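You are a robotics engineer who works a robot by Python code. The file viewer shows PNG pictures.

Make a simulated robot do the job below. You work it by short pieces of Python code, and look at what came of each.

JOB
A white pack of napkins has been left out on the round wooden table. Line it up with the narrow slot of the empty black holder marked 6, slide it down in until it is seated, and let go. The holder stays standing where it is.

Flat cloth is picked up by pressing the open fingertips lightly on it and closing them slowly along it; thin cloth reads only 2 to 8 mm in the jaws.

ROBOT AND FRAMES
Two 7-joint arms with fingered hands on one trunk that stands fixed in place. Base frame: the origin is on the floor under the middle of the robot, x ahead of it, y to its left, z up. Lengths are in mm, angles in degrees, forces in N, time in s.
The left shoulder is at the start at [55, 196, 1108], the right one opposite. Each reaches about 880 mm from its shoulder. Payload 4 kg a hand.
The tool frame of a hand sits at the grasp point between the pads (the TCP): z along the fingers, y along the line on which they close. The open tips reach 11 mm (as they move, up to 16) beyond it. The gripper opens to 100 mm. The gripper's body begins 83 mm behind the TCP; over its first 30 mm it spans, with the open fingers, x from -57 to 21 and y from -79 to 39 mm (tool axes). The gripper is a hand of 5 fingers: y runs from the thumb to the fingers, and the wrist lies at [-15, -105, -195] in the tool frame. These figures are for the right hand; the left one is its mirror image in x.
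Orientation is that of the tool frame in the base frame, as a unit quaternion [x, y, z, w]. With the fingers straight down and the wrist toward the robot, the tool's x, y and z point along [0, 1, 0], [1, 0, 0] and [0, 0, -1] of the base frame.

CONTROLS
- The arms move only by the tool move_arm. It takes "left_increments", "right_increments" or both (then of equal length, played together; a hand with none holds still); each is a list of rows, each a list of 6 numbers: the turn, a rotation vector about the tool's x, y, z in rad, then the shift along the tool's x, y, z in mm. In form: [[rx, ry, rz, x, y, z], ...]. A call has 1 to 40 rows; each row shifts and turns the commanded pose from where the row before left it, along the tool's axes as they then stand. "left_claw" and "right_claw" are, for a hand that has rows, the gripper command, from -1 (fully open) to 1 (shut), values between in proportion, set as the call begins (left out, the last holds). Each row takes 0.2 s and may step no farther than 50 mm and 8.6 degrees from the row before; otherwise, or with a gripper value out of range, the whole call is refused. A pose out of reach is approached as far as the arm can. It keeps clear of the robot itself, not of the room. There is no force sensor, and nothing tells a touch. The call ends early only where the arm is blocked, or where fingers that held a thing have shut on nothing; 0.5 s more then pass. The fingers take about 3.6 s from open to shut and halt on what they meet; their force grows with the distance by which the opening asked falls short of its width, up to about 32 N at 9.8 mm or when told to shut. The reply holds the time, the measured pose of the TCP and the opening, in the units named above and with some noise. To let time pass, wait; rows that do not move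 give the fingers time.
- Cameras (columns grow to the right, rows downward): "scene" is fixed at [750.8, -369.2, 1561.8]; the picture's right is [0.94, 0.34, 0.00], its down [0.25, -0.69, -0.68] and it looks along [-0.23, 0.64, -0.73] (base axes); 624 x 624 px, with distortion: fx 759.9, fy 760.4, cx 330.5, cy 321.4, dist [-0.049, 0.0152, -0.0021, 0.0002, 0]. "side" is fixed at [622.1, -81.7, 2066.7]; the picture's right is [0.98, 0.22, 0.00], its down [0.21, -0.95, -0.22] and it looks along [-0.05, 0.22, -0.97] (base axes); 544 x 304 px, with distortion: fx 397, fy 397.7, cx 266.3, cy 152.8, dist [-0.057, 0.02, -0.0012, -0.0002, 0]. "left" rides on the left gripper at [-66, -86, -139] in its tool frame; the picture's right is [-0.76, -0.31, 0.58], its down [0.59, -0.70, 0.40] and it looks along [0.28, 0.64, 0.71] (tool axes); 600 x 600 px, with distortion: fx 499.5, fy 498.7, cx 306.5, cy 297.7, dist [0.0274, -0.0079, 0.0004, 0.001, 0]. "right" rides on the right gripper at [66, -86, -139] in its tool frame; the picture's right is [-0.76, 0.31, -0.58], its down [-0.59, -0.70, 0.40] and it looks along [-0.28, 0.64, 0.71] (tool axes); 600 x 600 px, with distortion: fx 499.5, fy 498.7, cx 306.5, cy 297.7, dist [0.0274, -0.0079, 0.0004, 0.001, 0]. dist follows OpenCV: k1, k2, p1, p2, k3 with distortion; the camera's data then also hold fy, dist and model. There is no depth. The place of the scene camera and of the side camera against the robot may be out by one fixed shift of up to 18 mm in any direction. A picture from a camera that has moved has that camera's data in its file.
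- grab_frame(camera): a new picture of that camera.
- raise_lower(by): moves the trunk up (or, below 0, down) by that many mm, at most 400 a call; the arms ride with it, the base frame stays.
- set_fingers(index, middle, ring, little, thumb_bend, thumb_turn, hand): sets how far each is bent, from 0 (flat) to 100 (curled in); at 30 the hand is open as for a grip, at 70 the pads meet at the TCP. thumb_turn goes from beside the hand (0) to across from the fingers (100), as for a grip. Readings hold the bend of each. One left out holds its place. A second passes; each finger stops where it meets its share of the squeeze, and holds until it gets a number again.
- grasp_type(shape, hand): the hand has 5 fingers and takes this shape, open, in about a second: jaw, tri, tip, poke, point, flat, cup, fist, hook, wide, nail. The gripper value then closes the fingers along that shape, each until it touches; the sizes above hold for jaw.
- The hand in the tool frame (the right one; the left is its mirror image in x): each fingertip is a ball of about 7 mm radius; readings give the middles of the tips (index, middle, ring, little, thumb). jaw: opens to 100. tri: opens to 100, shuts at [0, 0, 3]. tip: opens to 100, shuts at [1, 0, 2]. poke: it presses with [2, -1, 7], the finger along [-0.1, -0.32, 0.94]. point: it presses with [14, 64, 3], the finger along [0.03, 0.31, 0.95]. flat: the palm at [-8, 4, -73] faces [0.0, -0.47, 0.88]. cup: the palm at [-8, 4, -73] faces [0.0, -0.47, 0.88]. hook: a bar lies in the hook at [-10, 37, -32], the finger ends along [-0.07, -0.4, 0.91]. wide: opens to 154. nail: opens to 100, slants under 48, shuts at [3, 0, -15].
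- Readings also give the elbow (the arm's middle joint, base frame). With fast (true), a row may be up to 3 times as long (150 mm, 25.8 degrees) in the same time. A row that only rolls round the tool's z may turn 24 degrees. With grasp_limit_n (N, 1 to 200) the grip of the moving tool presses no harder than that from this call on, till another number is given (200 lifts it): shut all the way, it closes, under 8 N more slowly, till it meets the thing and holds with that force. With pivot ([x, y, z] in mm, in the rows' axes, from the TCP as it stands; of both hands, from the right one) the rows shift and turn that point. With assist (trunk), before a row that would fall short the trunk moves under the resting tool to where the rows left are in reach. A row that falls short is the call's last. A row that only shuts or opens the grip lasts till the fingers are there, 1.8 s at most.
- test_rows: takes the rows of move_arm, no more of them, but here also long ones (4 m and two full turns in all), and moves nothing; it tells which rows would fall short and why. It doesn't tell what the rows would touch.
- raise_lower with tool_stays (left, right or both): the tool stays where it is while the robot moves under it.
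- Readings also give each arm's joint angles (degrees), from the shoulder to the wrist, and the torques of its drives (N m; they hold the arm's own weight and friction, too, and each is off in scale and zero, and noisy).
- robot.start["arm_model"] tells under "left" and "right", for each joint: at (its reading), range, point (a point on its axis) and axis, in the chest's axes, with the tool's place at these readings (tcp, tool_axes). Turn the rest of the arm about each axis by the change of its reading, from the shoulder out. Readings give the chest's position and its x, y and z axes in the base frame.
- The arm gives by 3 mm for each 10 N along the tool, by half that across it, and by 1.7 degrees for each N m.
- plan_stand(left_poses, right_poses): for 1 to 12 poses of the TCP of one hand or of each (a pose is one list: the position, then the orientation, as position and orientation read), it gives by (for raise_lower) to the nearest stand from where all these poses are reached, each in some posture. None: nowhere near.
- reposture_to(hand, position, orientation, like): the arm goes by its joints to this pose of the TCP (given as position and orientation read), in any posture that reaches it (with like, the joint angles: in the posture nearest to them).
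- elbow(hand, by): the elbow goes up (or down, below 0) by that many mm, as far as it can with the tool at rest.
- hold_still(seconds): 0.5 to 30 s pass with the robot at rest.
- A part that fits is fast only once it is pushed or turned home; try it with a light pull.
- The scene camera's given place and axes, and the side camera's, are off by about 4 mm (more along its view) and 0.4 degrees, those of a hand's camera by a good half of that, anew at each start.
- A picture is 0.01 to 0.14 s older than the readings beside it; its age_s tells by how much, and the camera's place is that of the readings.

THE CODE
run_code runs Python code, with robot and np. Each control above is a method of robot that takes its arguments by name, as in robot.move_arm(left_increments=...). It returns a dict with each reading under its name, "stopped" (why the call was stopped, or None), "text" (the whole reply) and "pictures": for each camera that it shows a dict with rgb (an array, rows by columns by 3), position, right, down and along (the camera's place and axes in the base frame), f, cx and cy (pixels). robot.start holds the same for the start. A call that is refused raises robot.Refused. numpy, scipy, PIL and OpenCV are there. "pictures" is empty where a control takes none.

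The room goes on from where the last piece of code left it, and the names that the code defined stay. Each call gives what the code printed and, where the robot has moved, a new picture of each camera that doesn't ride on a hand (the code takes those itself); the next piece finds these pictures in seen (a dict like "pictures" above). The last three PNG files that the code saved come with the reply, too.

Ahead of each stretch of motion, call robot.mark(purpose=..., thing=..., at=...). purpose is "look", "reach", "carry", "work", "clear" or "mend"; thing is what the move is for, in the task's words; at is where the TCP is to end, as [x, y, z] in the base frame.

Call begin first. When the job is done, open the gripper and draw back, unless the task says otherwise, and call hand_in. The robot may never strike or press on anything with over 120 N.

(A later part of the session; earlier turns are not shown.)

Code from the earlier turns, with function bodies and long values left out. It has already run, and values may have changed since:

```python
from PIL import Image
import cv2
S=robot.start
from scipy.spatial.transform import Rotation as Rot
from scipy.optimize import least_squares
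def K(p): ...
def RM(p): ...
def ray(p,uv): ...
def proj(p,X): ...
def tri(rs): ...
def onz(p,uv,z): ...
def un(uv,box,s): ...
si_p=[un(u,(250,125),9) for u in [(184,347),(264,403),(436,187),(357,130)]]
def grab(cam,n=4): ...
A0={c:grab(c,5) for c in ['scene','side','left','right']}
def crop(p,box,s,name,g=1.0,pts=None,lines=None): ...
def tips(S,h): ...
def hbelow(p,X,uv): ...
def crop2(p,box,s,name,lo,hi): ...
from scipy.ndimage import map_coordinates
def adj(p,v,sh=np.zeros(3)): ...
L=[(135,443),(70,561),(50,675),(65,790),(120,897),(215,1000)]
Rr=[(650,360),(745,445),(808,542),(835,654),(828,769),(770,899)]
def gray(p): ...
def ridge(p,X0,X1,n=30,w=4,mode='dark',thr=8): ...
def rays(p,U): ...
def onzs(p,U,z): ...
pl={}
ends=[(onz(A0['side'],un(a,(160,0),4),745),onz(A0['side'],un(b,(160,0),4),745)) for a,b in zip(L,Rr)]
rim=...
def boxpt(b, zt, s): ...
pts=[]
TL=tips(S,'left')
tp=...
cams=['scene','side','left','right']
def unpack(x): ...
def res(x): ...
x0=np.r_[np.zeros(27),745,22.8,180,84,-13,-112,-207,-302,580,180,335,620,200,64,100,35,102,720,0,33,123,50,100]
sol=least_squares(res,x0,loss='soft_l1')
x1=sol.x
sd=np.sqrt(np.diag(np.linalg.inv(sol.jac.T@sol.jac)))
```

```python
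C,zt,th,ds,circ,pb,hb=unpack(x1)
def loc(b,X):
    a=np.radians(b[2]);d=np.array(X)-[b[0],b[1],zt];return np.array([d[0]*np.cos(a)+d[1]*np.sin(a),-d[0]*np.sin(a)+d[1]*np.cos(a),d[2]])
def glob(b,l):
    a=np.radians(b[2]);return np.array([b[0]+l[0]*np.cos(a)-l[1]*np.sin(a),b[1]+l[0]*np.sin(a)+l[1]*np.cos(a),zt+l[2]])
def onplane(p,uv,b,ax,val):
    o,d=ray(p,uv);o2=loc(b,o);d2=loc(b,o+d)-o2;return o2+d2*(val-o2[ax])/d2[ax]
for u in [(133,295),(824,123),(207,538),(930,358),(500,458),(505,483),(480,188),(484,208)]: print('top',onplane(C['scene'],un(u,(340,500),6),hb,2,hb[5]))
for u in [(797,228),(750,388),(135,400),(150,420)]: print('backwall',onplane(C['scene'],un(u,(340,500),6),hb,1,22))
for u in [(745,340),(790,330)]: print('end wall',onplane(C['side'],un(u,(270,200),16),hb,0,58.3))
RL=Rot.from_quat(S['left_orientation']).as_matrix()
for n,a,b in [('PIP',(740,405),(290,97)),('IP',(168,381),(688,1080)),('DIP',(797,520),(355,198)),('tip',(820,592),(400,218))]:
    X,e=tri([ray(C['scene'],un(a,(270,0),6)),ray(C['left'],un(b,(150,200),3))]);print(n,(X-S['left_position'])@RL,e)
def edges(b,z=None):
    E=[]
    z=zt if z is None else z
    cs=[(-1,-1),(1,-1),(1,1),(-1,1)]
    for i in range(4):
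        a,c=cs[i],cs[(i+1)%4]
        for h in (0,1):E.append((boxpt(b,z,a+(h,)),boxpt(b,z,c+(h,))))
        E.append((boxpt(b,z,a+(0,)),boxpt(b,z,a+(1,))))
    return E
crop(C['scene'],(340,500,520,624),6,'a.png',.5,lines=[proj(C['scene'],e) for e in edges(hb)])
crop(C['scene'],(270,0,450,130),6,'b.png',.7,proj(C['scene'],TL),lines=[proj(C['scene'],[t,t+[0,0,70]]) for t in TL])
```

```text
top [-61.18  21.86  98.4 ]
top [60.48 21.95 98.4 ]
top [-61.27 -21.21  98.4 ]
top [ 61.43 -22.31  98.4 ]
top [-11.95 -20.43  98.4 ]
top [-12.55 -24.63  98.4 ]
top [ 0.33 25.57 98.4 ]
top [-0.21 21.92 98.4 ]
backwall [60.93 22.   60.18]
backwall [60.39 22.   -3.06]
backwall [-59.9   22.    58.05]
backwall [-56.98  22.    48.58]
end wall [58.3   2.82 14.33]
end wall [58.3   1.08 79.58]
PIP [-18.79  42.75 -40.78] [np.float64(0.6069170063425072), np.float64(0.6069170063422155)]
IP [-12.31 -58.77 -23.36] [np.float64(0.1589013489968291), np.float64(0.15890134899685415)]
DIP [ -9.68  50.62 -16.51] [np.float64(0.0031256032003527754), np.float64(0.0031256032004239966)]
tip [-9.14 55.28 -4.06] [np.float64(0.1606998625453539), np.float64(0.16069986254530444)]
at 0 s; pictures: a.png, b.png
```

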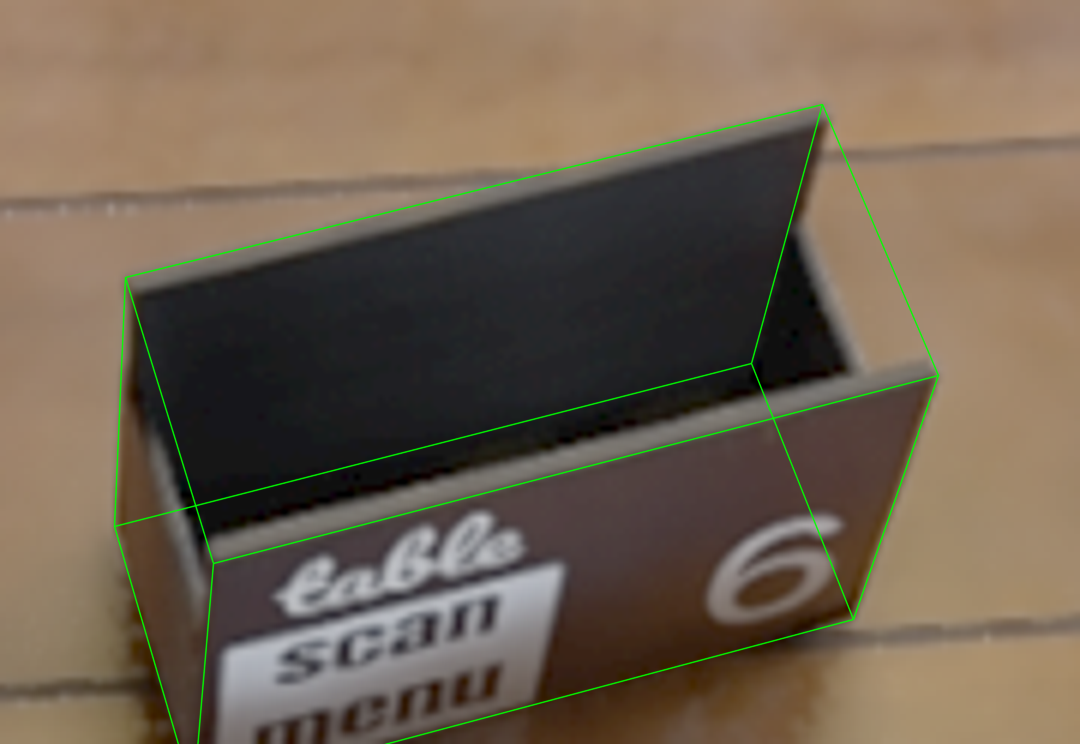

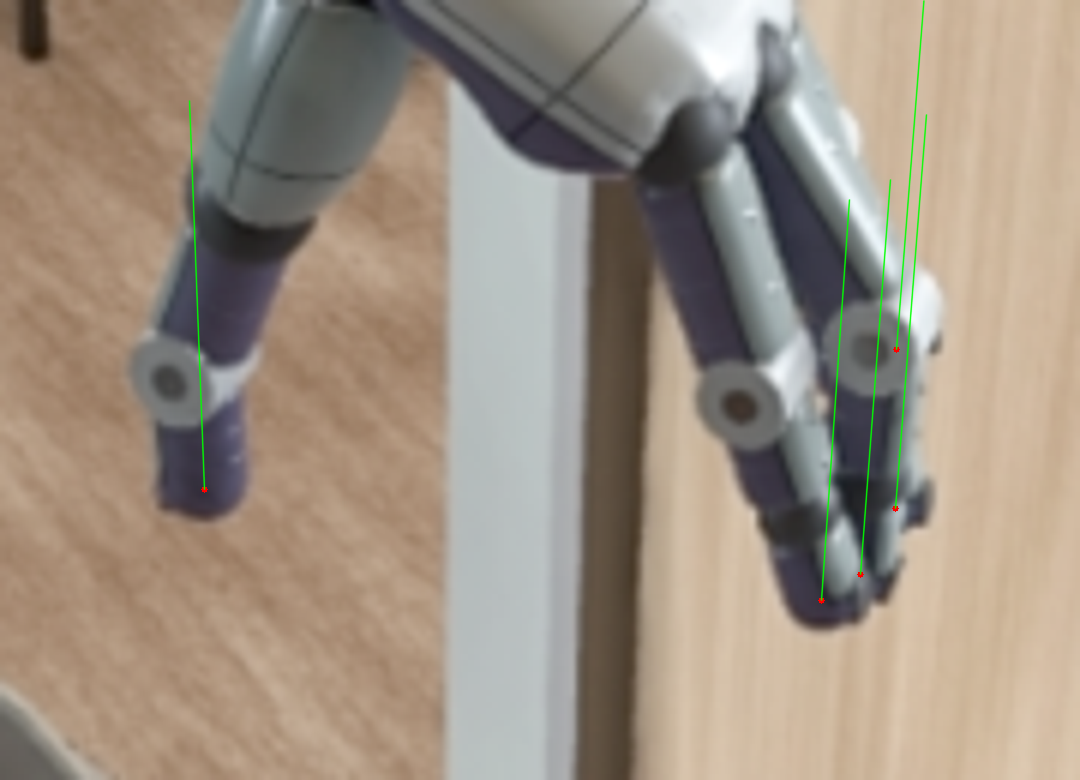

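```python
from scipy.spatial.transform import Slerp
def Ryaw(a):
    a=np.radians(a);return np.array([[-np.sin(a),np.cos(a),0],[np.cos(a),np.sin(a),0],[0,0,-1]]).T
def rows_of(p,R,poses):
    out=[]
    for q,Q in poses:
        out.append([float(v) for v in np.r_[Rot.from_matrix(R.T@Q).as_rotvec(),R.T@(q-p)]]);p,R=q,Q
    return out
def bez(cp,t):
    cp=[np.array(c,float) for c in cp]
    while len(cp)>1: cp=[a+(b-a)*t for a,b in zip(cp,cp[1:])]
    return cp[0]
def path(cp,R0,R1,n,ease=True):
    sl=Slerp([0,1],Rot.from_matrix([R0,R1]));o=[]
    for i in range(1,n+1):
        t=i/n
        if ease: t=.3*t+.7*(3*t*t-2*t**3)
        t=min(t,1);o.append((bez(cp,t),sl(t).as_matrix()))
    return o
cp_=np.array(S['right_position'],float);cR=Rot.from_quat(S['right_orientation']).as_matrix()
Rg=Ryaw(pb[2]);ptop=boxpt(pb,zt,(0,0,1));pre=ptop+Rg[:,0]*2+[0,0,45]
p1=path([cp_,[620,60,1040],pre+[0,-10,70],pre],cR,Rg,16)
Rh=Ryaw(hb[2]);g=pre-[0,0,56];hov=np.array([hb[0],hb[1],zt+98+20+91])
allp=p1+[(g,Rg),(g+[0,0,120],Rg),(hov,Rh),(hov-[0,0,115],Rh)]
rw=rows_of(cp_,cR,allp)
print(np.linalg.norm(np.array(rw)[:,3:],axis=1),np.degrees(np.linalg.norm(np.array(rw)[:,:3],axis=1)))
print(robot.test_rows(right_increments=rw)['text'])
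```

```text
[ 21.9   32.52  40.15  44.79  46.62  46.02  43.46  39.47  34.6   29.4
  24.32  19.69  15.65  12.14   8.92   5.67  56.   120.   231.8  115.  ] [ 1.72  2.64  3.44  4.1   4.63  5.02  5.29  5.42  5.42  5.29  5.02  4.63
  4.1   3.44  2.64  1.72  0.    0.   30.21  0.  ]
every row is in reach
right fingertips at the last pose, as now bent (base frame): [[771.0, 25.0, 854.0], [782.0, 12.0, 850.0], [791.0, -2.0, 854.0], [797.0, -17.0, 875.0], [681.0, -44.0, 851.0]]
at 0 s; pictures: scene, side
```

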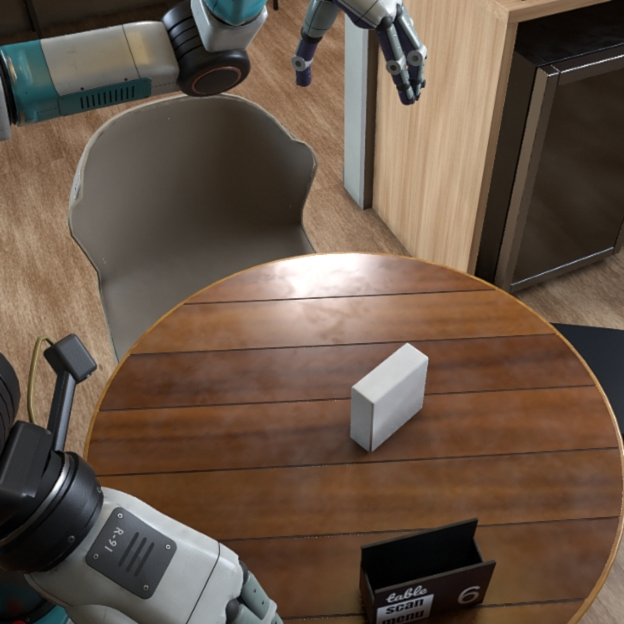

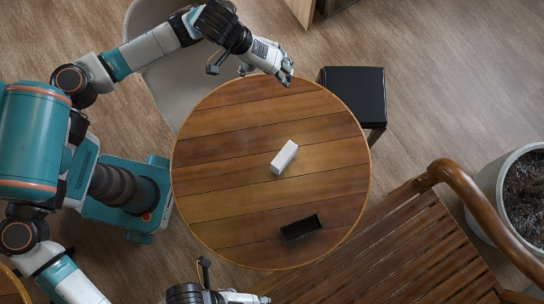

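```python
def go(poses,**kw):
    global cp_,cR,last
    r=robot.move_arm(right_increments=rows_of(cp_,cR,poses),**kw);last=r
    cp_,cR=poses[-1]
    show(r);return r
def show(r):
    R=Rot.from_quat(r['right_orientation']).as_matrix()
    print('stopped',r['stopped'],'t',r['clock'],'pos',r['right_position'],'err',np.array(r['right_position'])-cp_,'rot err',np.degrees(Rot.from_matrix(cR.T@R).as_rotvec()))
    for k in ['gripper_width','bend','fingertips','joint angles','joint torques']: print(' ',k,r['right_'+k])
robot.mark(purpose='reach',thing='white pack of napkins',at=[float(v) for v in g])
r=go(p1,grasp_limit_n=12)
if r['stopped'] is None:
    r=robot.set_fingers(index=20,middle=20,ring=8,little=8,thumb_bend=18,hand='right');last=r;show(r);print(r['text'])
A1={c:grab(c,4) for c in ['scene','right']}
Image.fromarray(A1['right']['rgb']).save('a.png')
```

```text
stopped None t 3.6 pos [624.8, 197.1, 907.2] err [-0.93  0.2   1.96] rot err [ 0.03  0.11 -0.3 ]
  gripper_width 100.1
  bend [30.0, 30.0, 30.0, 30.0, 30.0, 98.0]
  fingertips [[6.3, 56.1, 0.4], [-11.1, 56.7, 3.6], [-27.4, 56.3, 0.4], [-42.9, 52.8, -21.0], [0.2, -58.7, 2.9]]
  joint angles [84.8, -4.0, -67.5, 55.6, 73.1, -65.3, -10.6]
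  joint torques [21.8, -1.04, 5.64, 3.57, 0.12, 0.8, -0.03]
stopped None t 4.9 pos [625.1, 196.7, 907.1] err [-0.63 -0.2   1.86] rot err [ 0.    0.   -0.08]
  gripper_width 114.3
  bend [23.0, 20.0, 20.0, 21.0, 5.0, 100.0]
  fingertips [[7.4, 67.5, -4.9], [-10.5, 74.1, -1.1], [-29.2, 70.2, -5.2], [-47.5, 59.3, -25.7], [-0.3, -62.2, 1.0]]
  joint angles [84.8, -4.0, -67.5, 55.7, 73.0, -65.3, -10.5]
  joint torques [21.76, -1.29, 5.49, 3.37, 0.12, 0.77, 0.0]
clock: 4.9
left_position: [542.6, 308.8, 1152.9]
left_orientation: [0.708, 0.706, 0.0, 0.0]
left_gripper_width: 99.7
left_shape: jaw
left_bend: [30.0, 30.0, 30.0, 30.0, 30.0, 98.0]
left_fingertips: [[-6.1, 54.7, -0.7], [10.8, 57.0, 3.4], [28.0, 58.0, 0.2], [43.0, 52.6, -20.7], [-0.3, -58.2, 3.1]]
left_joint angles: [86.0, 47.9, -27.5, 100.4, 61.9, -115.2, 29.0]
left_joint torques: [15.86, 2.16, 4.28, 1.27, -0.55, 0.65, -0.07]
left_elbow: [296.6, 441.7, 1088.9]
right_position: [625.1, 196.7, 907.1]
right_orientation: [0.22, 0.976, 0.0, 0.0]
right_gripper_width: 114.3
right_shape: fingers
right_bend: [23.0, 20.0, 20.0, 21.0, 5.0, 100.0]
right_fingertips: [[7.4, 67.5, -4.9], [-10.5, 74.1, -1.1], [-29.2, 70.2, -5.2], [-47.5, 59.3, -25.7], [-0.3, -62.2, 1.0]]
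right_joint angles: [84.8, -4.0, -67.5, 55.7, 73.0, -65.3, -10.5]
right_joint torques: [21.76, -1.29, 5.49, 3.37, 0.12, 0.77, 0.0]
right_elbow: [387.3, -144.3, 1049.8]
trunk travel left (down, up): [-307.0, 440.0]
chest position: [36.0, 0.1, 1109.8]
chest axes: [[0.9931, 0.0, -0.1171], [0.0, 1.0, -0.0002], [0.1171, 0.0002, 0.9931]]
at 5 s; pictures: scene, side, a.png
```

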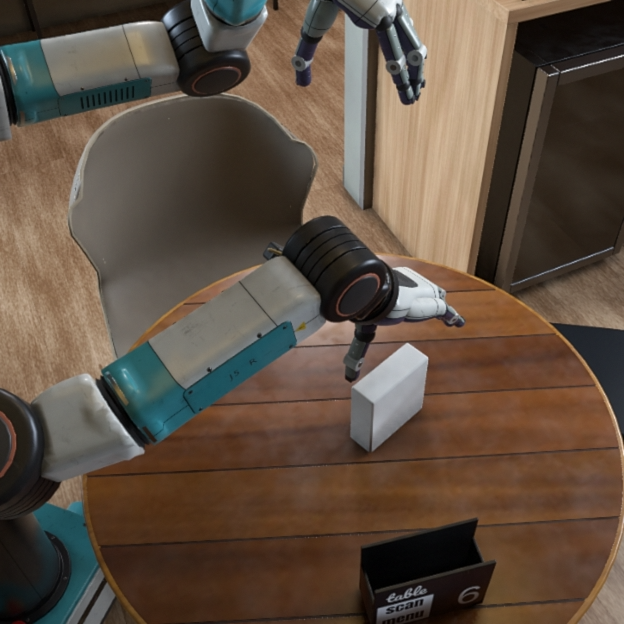

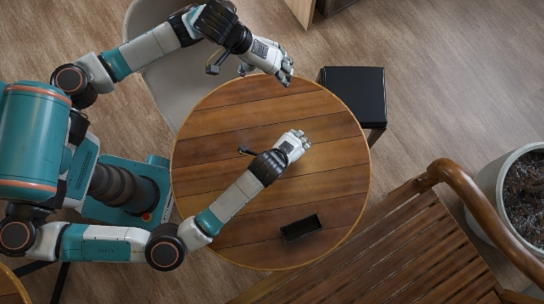

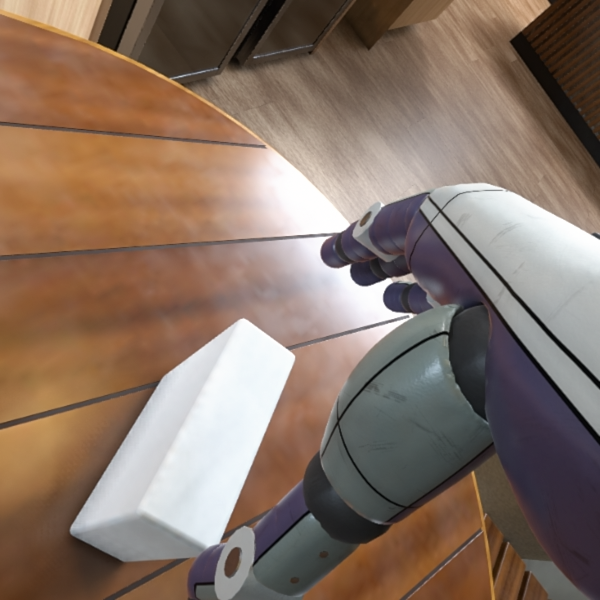

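```python
r=robot.grab_frame(camera='right');print(r['text'])
q=adj(A1['right'],x1[21:27])
crop(q,(50,300,320,580),4,'a.png',1.6,lines=[proj(q,e) for e in edges(pb)])
crop(q,(50,300,320,580),4,'b.png',1.6)
q=adj(A1['scene'],x1[3:9],x1[:3])
crop(q,(320,250,480,460),5,'c.png',.7,proj(q,tips(last,'right')))
```

```text
taken
at 5 s; pictures: a.png, b.png, c.png
```

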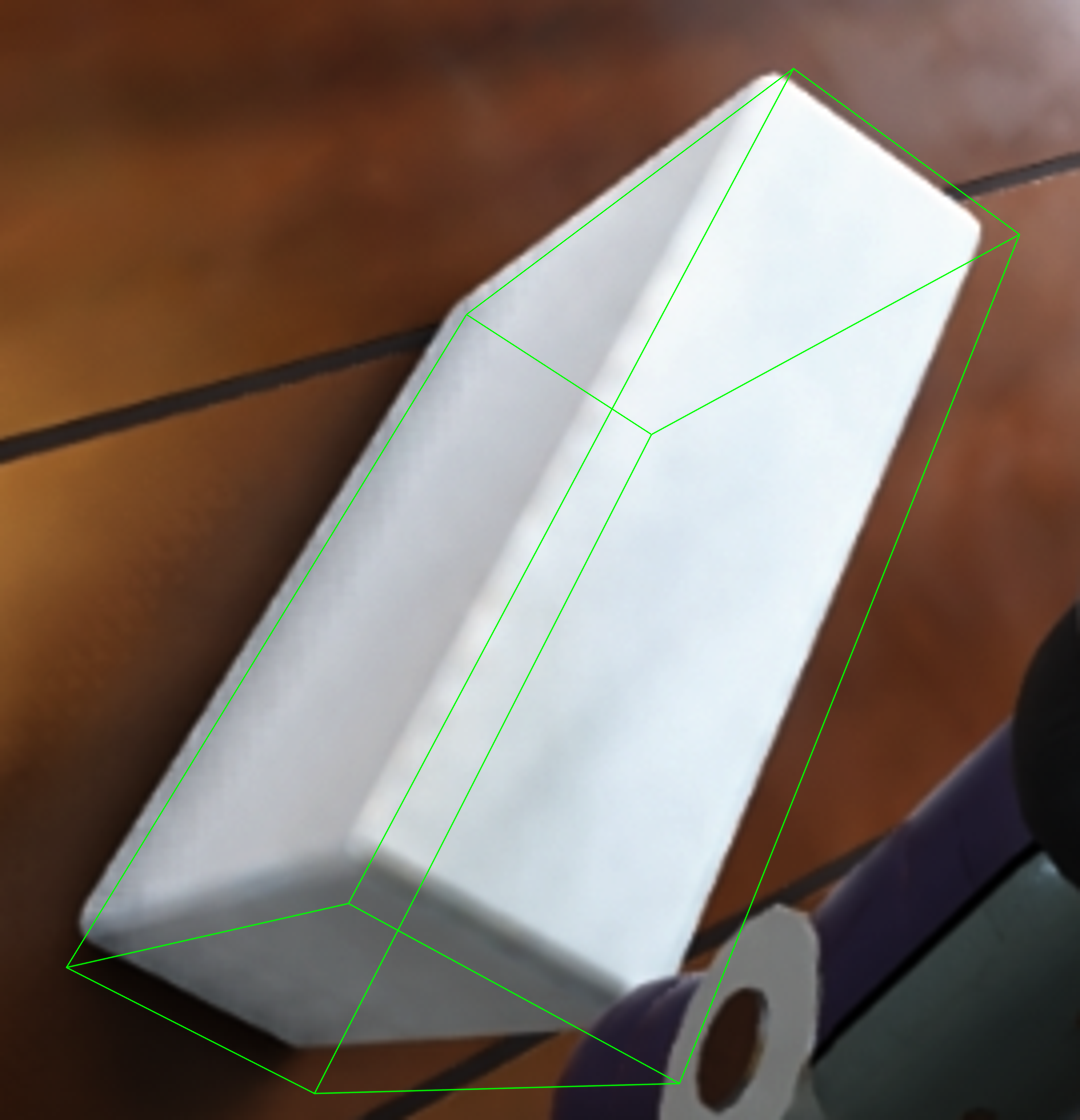

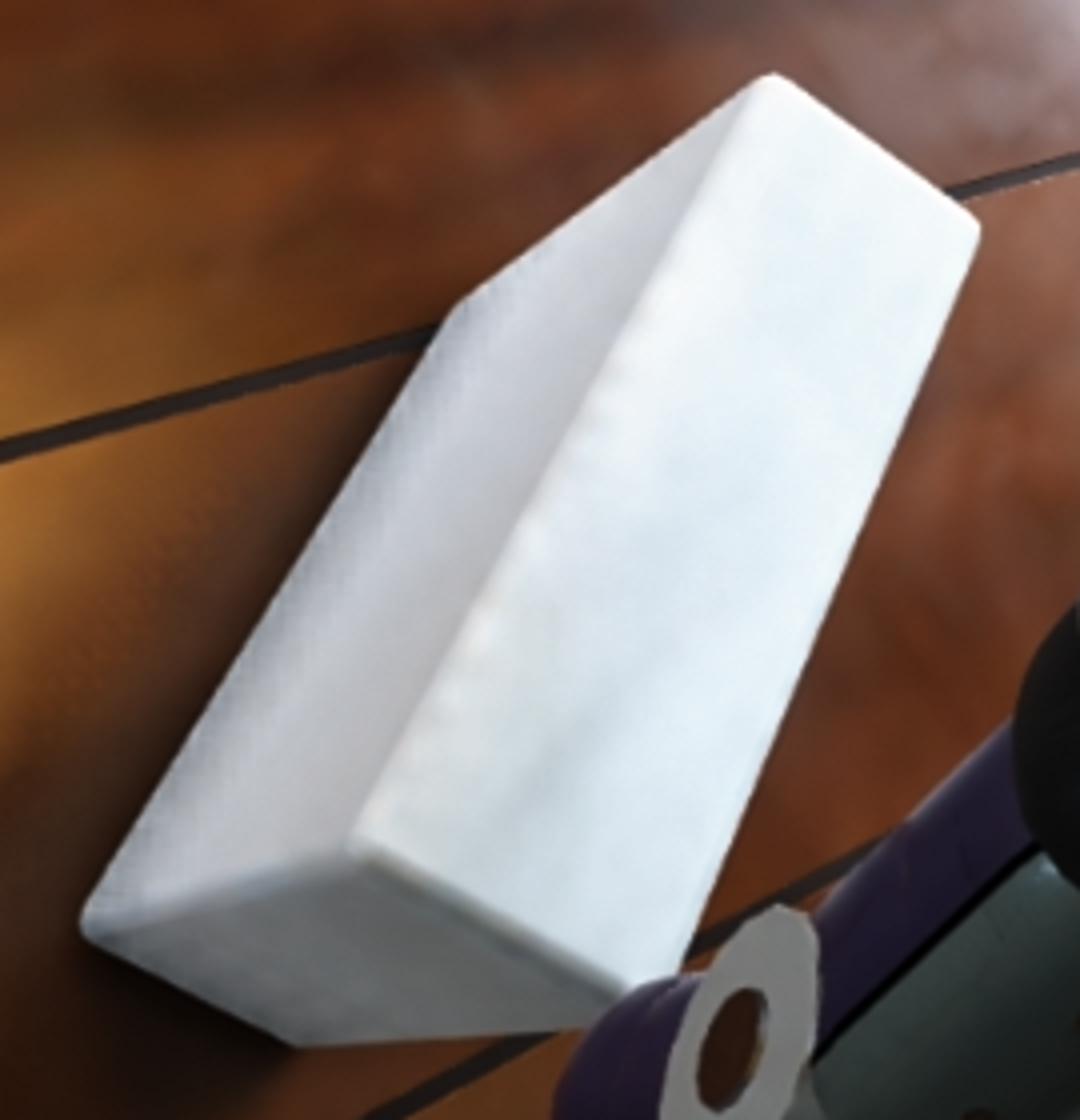

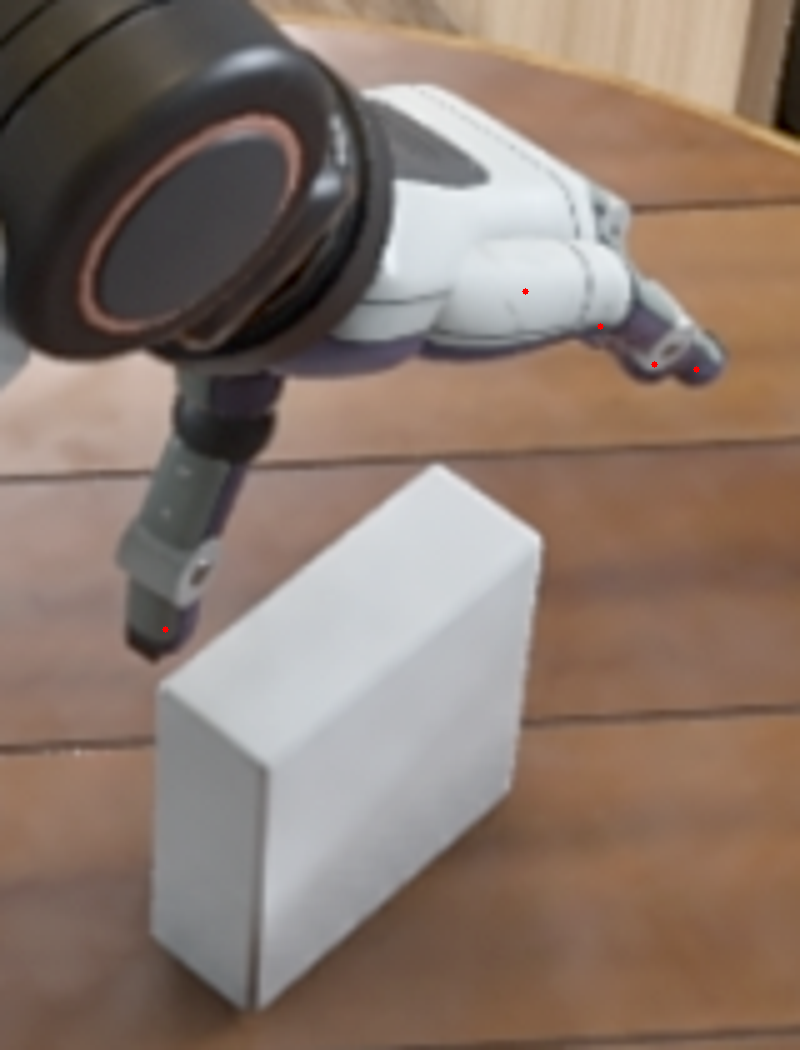

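```python
V={'scene':('scene',A0['scene']),'side':('side',A0['side']),'left':('left',A0['left']),'right':('right',A0['right']),'r1':('right',A1['right'])}
for s,u in [((1,1,1),(772,66)),((1,-1,1),(987,220)),((-1,1,1),(350,848)),((1,1,0),(455,303)),((-1,1,0),(72,928)),((-1,-1,0),(292,1049))]: pts.append(('r1','p',s,un(u,(50,300),4),1.5))
TR=tips(last,'right')
tp+= [('scene',TR[4],un((160,628),(320,250),5),1.5),('scene',TR[2],un((700,366),(320,250),5),1.5)]
EO=[]  # (view,obj,s0,s1,U,sigma)
def unpack(x):
    sh=x[:3];C={}
    for k,(c,p) in V.items():
        i=cams.index(c);C[k]=adj(p,x[3+6*i:9+6*i],sh if i<2 else np.zeros(3))
    y=x[27:]
    return C,y[0],y[1],y[2:8],y[8:11],y[11:17],y[17:23]
def edist(p,X0,X1,U):
    n=np.cross(X0-p['position'],X1-p['position']);n/=np.linalg.norm(n)
    return rays(p,U)@n*p['f']
def res2(x):
    C,zt,th,ds,circ,pb,hb=unpack(x)
    r=[res(x)]
    for v,o,s0,s1,U,sg in EO:
        b=pb if o=='p' else hb
        r.append(edist(C[v],boxpt(b,zt,s0),boxpt(b,zt,s1),U)/sg)
    return np.concatenate(r)
def solve(x):
    global C,zt,th,ds,circ,pb,hb
    sol=least_squares(res2,x,loss='soft_l1');x=sol.x
    sd=np.sqrt(np.diag(np.linalg.inv(sol.jac.T@sol.jac)))
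    C,zt,th,ds,circ,pb,hb=unpack(x)
    print(sol.cost,len(sol.fun),x[:3],x[3:27].reshape(4,6));print('zt',zt,sd[27],'pack',pb,sd[38:44],'holder',hb,sd[44:50]);return x
x2=solve(x1)
def planks(v,w=5,lim=None):
    n=np.array([-np.sin(np.radians(th)),np.cos(np.radians(th))]);u=np.array([n[1],-n[0]])
    for i,d in enumerate(ds):
        e=d-circ[:2]@n;h=np.sqrt(circ[2]**2-e*e)-8;m=circ[:2]+n*e
        U=ridge(C[v],np.r_[m-u*h,zt],np.r_[m+u*h,zt],70,w,thr=10)
        if len(U)>5:
            Z=onzs(C[v],U,zt);best=None
            for _ in range(200):
                a,b=np.random.choice(len(U),2,replace=False); dd=Z[b]-Z[a];dd/=np.linalg.norm(dd)
                mm=np.linalg.norm(np.cross(Z-Z[a],dd),axis=1)<.5
                if best is None or mm.sum()>best.sum(): best=mm
            if best.sum()>7: pl[v,i]=np.array(U)[best]
            print(v,i,len(U),best.sum())
planks('r1')
def addE(v,o,chain,w=3,sg=1.0,n=8,thr=10,rng=(.1,.9)):
    b=pb if o=='p' else hb
    for s0,s1 in zip(chain,chain[1:]):
        X0,X1=boxpt(b,zt,s0),boxpt(b,zt,s1)
        U=ridge(C[v],X0+rng[0]*(X1-X0),X0+rng[1]*(X1-X0),n,w,'edge',thr)
        if len(U)>1: EO.append((v,o,s0,s1,np.array(U),sg))
addE('r1','p',[(-1,-1,0),(-1,1,0),(1,1,0),(1,1,1),(1,-1,1),(-1,-1,1)],sg=1.5)
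addE('r1','p',[(-1,-1,0),(-1,-1,1)],sg=1.5,rng=(.1,.6))
addE('scene','p',[(-1,-1,0),(-1,1,0),(-1,1,1),(1,1,1),(1,-1,1),(1,-1,0),(-1,-1,0)],w=2,sg=.7)
x2=solve(x2)
for v,o,s0,s1,U,sg in EO: print(v,s0,s1,edist(C[v],boxpt(pb,zt,s0),boxpt(pb,zt,s1),U))
crop(C['r1'],(50,200,450,600),3,'a.png',1.,proj(C['r1'],TR),lines=[proj(C['r1'],e) for e in edges(pb)])
Rn=Rot.from_quat(last['right_orientation']).as_matrix()
for s in [(-1,-1,1),(-1,1,1),(1,-1,1),(1,1,1)]: print((boxpt(pb,zt,s)-last['right_position'])@Rn)
print(np.abs(grab('right',2)['rgb'].astype(int)-A1['right']['rgb'])[200:330,300:450].max())
```

```text
63.594143504190974 854 [11.72  4.12 -0.02] [[-0.09 -0.47  0.33  0.16 -0.52  8.02]
 [-0.12 -0.08 -0.14  0.51  0.99 -2.69]
 [-0.03  0.04  0.07  0.71  0.98  0.4 ]
 [-0.01  0.07 -0.08  1.18  0.28 -7.52]]
zt 756.0090250748567 2.5500799437751516 pack [626.87 197.25  64.5   97.79  34.72 102.17] [1.06 1.28 0.26 0.7  0.45 0.92] holder [728.35  -9.91  34.33 123.34  50.79  98.7 ] [1.45 1.62 0.27 0.86 0.58 1.94]
r1 0 32 32
r1 1 35 32
r1 2 25 22
r1 3 9 6
r1 4 11 11
75.18116023192341 1044 [11.63  3.79 -0.02] [[-0.08 -0.45  0.33  0.14 -0.55  8.09]
 [-0.11 -0.07 -0.15  0.52  1.04 -2.65]
 [-0.04  0.03  0.07  0.82  0.55  0.25]
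 [-0.05  0.36 -0.27  0.64 -0.05 -9.21]]
zt 756.3075716395958 2.3684140770056694 pack [627.11 196.62  64.56  97.94  34.45 102.42] [1.   1.19 0.22 0.54 0.29 0.75] holder [728.55 -10.05  34.32 123.32  50.78  98.62] [1.37 1.58 0.26 0.83 0.58 1.91]
r1 (-1, -1, 0) (-1, 1, 0) [-0.42 -0.42 -0.5  -0.58 -0.49 -0.49 -0.57 -0.49]
r1 (-1, 1, 0) (1, 1, 0) [ 0.3   0.31  0.23  0.24  0.15  0.07  0.08 -0.01]
r1 (1, 1, 0) (1, 1, 1) [0.24 0.24 0.34 0.24 0.33 0.21 0.28 0.25]
r1 (1, 1, 1) (1, -1, 1) [0.56 0.44 0.52 0.4  0.38 0.36 0.35 0.33]
r1 (1, -1, 1) (-1, -1, 1) [-0.11 -0.2  -0.27 -0.35 -0.33 -0.41 -0.38 -0.45]
r1 (-1, -1, 0) (-1, -1, 1) [-0.2  -0.21 -0.14 -0.15 -0.08  0.08  0.15  0.22]
scene (-1, -1, 0) (-1, 1, 0) [ 0.08  0.08  0.08 -0.02 -0.01 -0.01  0.09  0.09]
scene (-1, 1, 0) (-1, 1, 1) [-0.39 -0.2   0.1  -0.1  -0.11]
scene (-1, 1, 1) (1, 1, 1) [ 0.15  0.16  0.07  0.08 -0.01 -0.    0.    0.01]
scene (1, 1, 1) (1, -1, 1) [ 0.09 -0.01 -0.   -0.    0.    0.    0.11  0.11]
scene (1, -1, 1) (1, -1, 0) [ 0.05  0.14  0.24  0.14  0.14  0.04 -0.07 -0.07]
scene (1, -1, 0) (-1, -1, 0) [0.19 0.2  0.31 0.22 0.23 0.14 0.14 0.15]
[-19.05 -48.19  48.38]
[ 15.4  -48.17  48.38]
[-19.11  49.75  48.38]
[15.34 49.78 48.38]
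5
at 5 s; pictures: a.png
```

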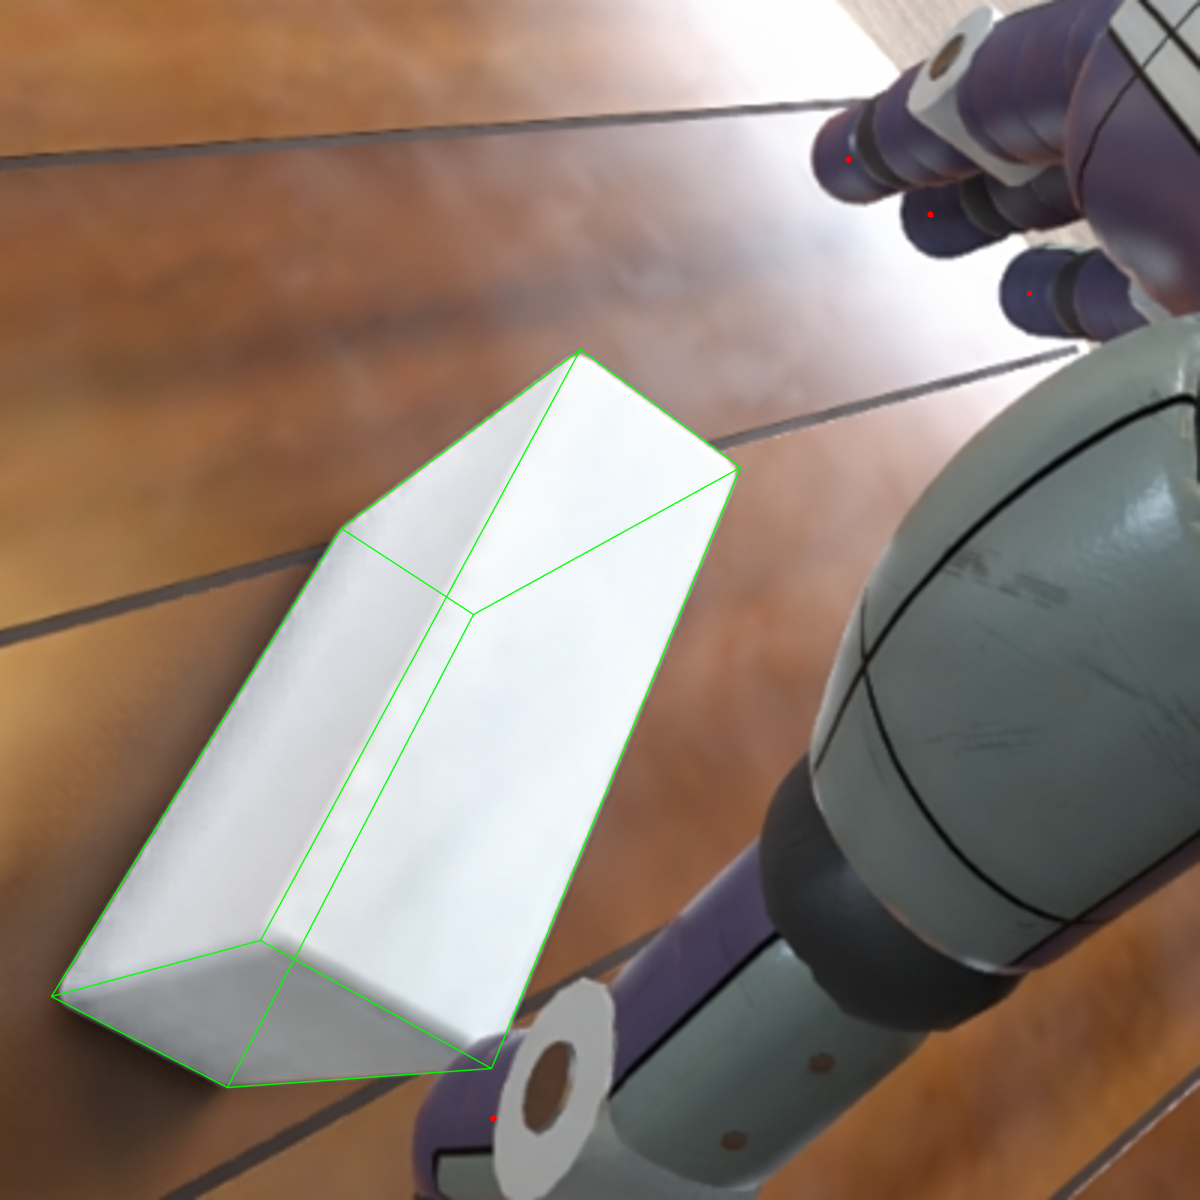

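```python
crop(A0['right'],(180,490,280,600),8,'a.png',.7)
crop(A0['left'],(333,490,433,600),8,'b.png',.7)
crop(A0['right'],(295,205,425,345),7,'c.png',.7,proj(C['right'],tips(S,'right')))
```

```text
at 5 s; pictures: a.png, b.png, c.png
```

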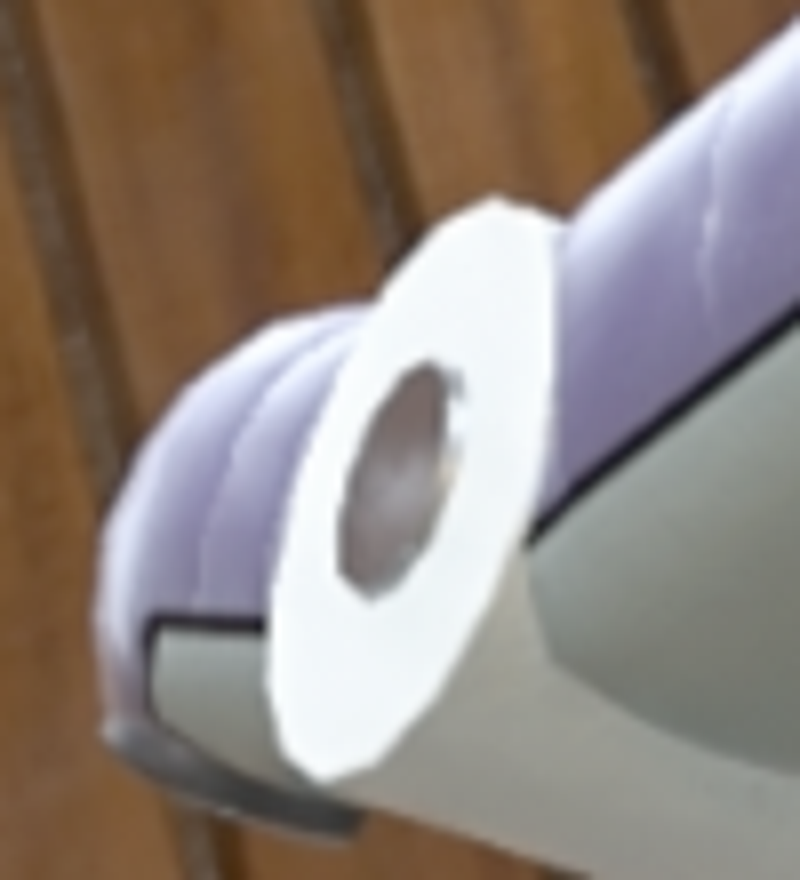

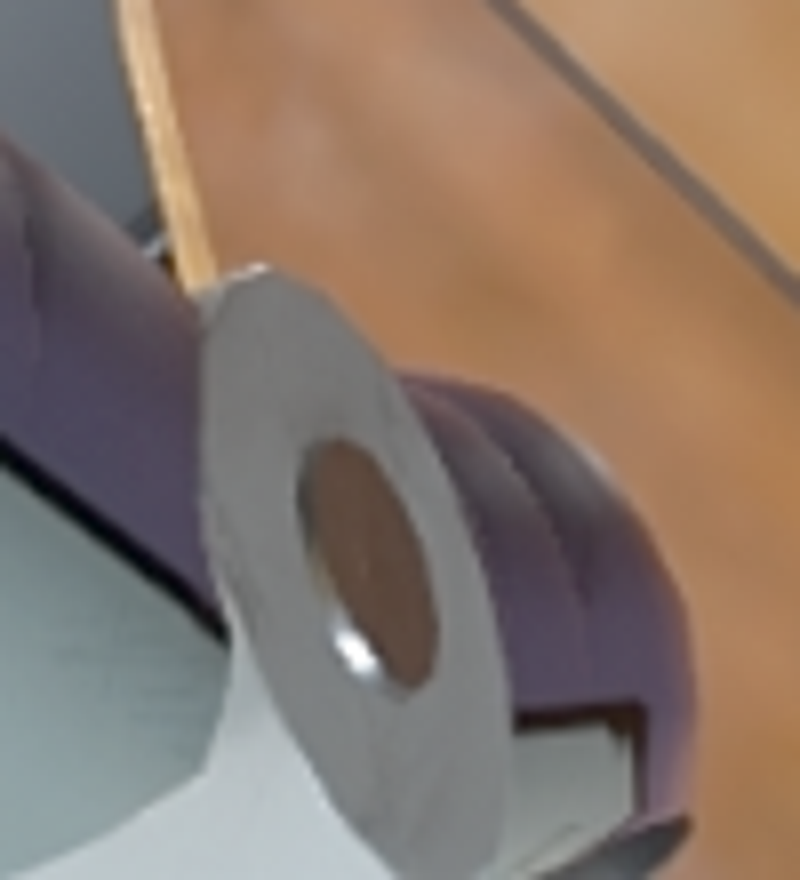

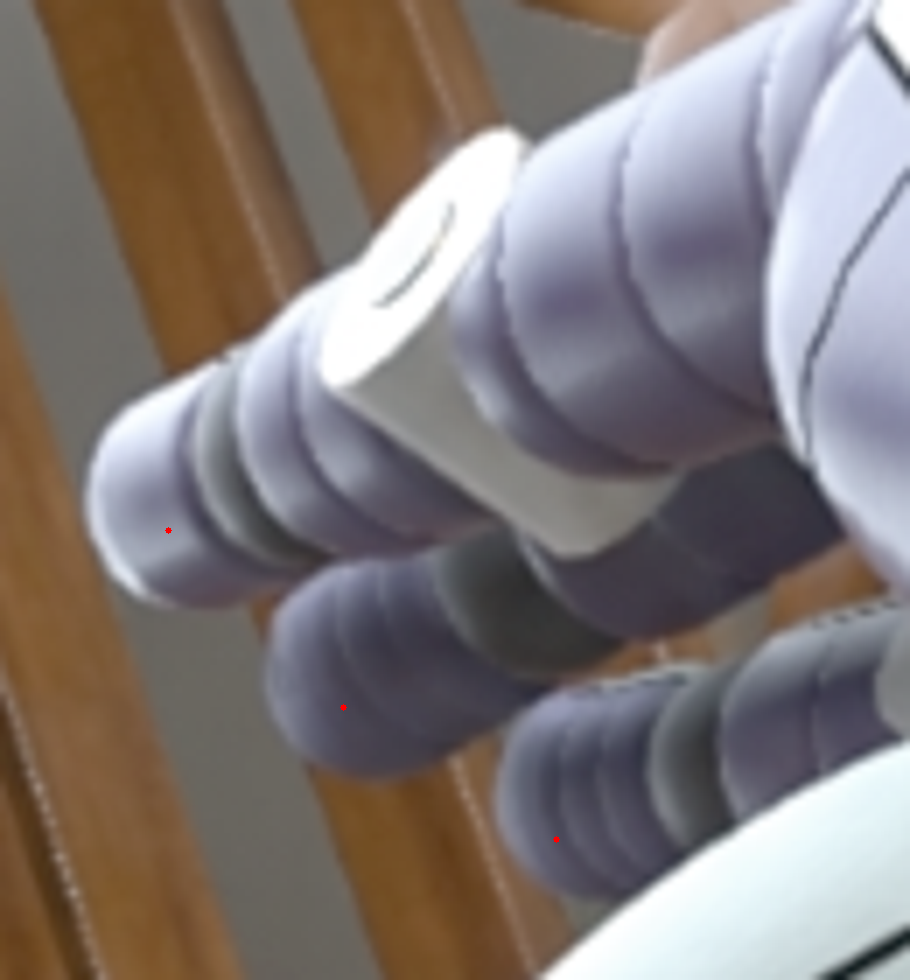

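```python
RR0=Rot.from_quat(S['right_orientation']).as_matrix()
def res2(x):
    C,zt,th,ds,circ,pb,hb=unpack(x)
    r0=res(x);r0[[8,14,20,26]]/=2.0
    r=[r0]
    X,_=tri([ray(C['scene'],un((168,381),(270,0),6)),ray(C['left'],un((372,565),(333,490),8))])
    t=(X-S['left_position'])@RL*[-1,1,1]+[0,-.4,0]
    r.append((proj(C['right'],RR0@t+S['right_position'])[0]-un((393,480),(180,490),8))/2.5)
    for v,o,s0,s1,U,sg in EO:
        b=pb if o=='p' else hb
        r.append(edist(C[v],boxpt(b,zt,s0),boxpt(b,zt,s1),U)/sg)
    return np.concatenate(r)
x2=solve(x2)
for s in [(-1,-1,1),(-1,1,1),(1,-1,1),(1,1,1)]: print((boxpt(pb,zt,s)-last['right_position'])@Rn)
print(A1['right']['position']-Rn@[66,-86,-139],last['right_position'],A0['right']['position']-RR0@[66,-86,-139],S['right_position'])
crop(C['r1'],(305,185,435,325),7,'c.png',.7,proj(C['r1'],TR))
```

```text
72.9195633373693 1046 [12.29  1.71  1.4 ] [[-0.04 -0.45  0.34  0.12 -0.56  9.37]
 [-0.02 -0.09 -0.13  0.47  0.75 -3.28]
 [-0.04  0.04  0.09  0.15  1.24 -0.43]
 [-0.04  0.38 -0.25 -0.13 -0.39 -9.14]]
zt 755.1237409905052 1.9842820273089201 pack [626.84 197.24  64.55  98.24  34.56 102.62] [1.   0.79 0.21 0.52 0.28 0.73] holder [728.53 -10.08  34.31 123.61  50.91  98.85] [1.39 1.53 0.26 0.81 0.57 1.9 ]
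[-18.57 -47.9   49.35]
[ 15.98 -47.87  49.35]
[-18.66  50.34  49.35]
[15.9  50.37 49.35]
[626.21 196.87 908.1 ] [625.1, 196.7, 907.1] [ 613.7  -216.5  1071.27] [613.0, -216.5, 1069.1]
at 5 s; pictures: c.png
```

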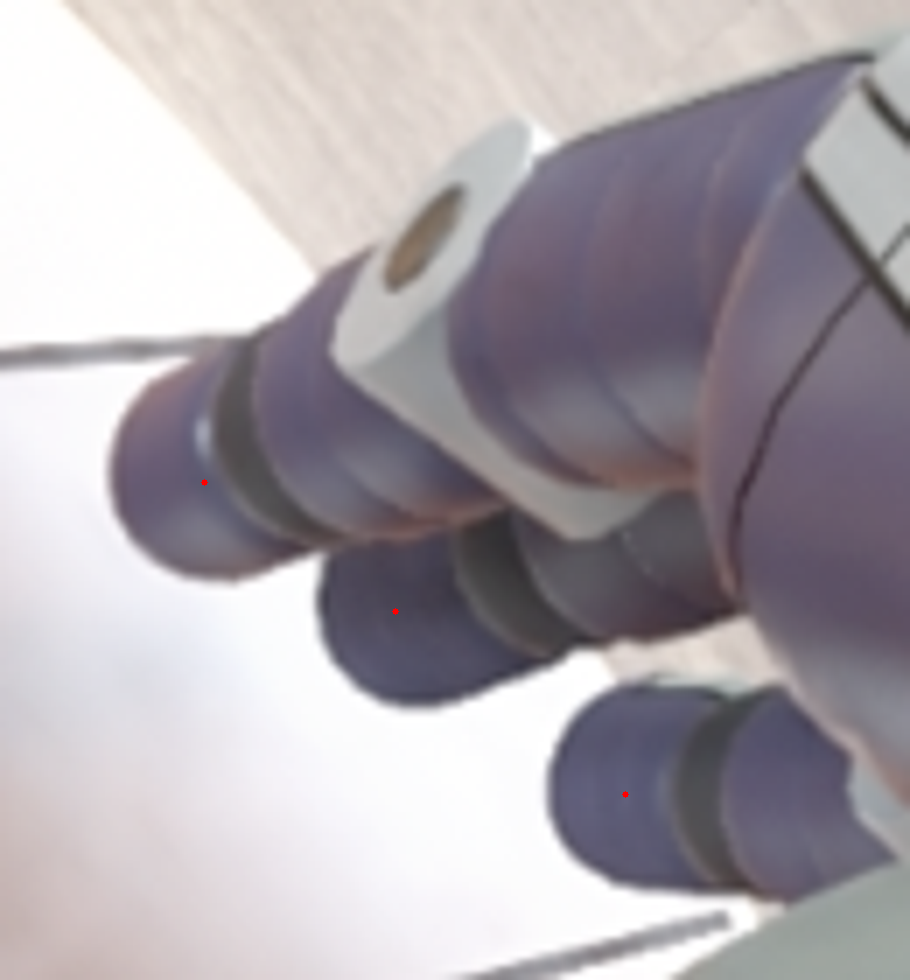

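```python
g=cp_+cR@np.array([0.3,2.5,60])
robot.mark(purpose='reach',thing='white pack of napkins',at=[float(v) for v in g])
r=go(path([cp_,g+[0,0,30],g],cR,cR,6))
A2={c:grab(c,2) for c in ['right']}
Image.fromarray(A2['right']['rgb']).save('a.png')
if r['stopped'] is None and np.linalg.norm(np.array(r['right_position'])-g)<4:
    r=robot.set_fingers(index=37,middle=37,thumb_bend=34,hand='right');last=r;show(r)
A3={c:grab(c,4) for c in ['scene','right']}
q=adj(A3['right'],x2[21:27])
crop(q,(100,150,500,600),2,'b.png',1.,proj(q,tips(last,'right')),lines=[proj(q,e) for e in edges(pb)])
q=adj(A3['scene'],x2[3:9],x2[:3])
crop(q,(320,290,480,460),6,'c.png',.7,proj(q,tips(last,'right')),lines=[proj(q,e) for e in edges(pb)])
```

```text
stopped None t 6.7 pos [626.3, 199.3, 846.4] err [-0.23  0.02  1.16] rot err [-0.11  0.03 -0.08]
  gripper_width 119.2
  bend [20.0, 20.0, 8.0, 6.0, 8.0, 100.0]
  fingertips [[7.6, 68.9, -7.8], [-10.5, 74.1, -1.1], [-31.4, 84.3, -16.1], [-51.1, 68.8, -34.6], [8.3, -65.1, 1.2]]
  joint angles [87.1, -3.1, -84.4, 53.1, 85.4, -52.5, -11.2]
  joint torques [21.71, -0.99, 5.82, 1.95, 0.1, 0.83, 0.04]
stopped None t 8.7 pos [626.4, 199.2, 846.0] err [-0.13 -0.08  0.76] rot err [-0.11  0.03 -0.08]
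  gripper_width 99.2
  bend [36.0, 38.0, 5.0, 6.0, 2.0, 100.0]
  fingertips [[5.1, 51.3, 1.0], [-11.7, 48.2, 4.6], [-31.0, 88.5, -18.9], [-51.1, 68.8, -34.6], [5.1, -64.4, -0.3]]
  joint angles [87.1, -3.1, -84.4, 53.1, 85.4, -52.5, -11.2]
  joint torques [22.41, -0.55, 5.77, 1.95, 0.16, 0.75, -0.05]
at 9 s; pictures: scene, side, a.png, b.png, c.png
```

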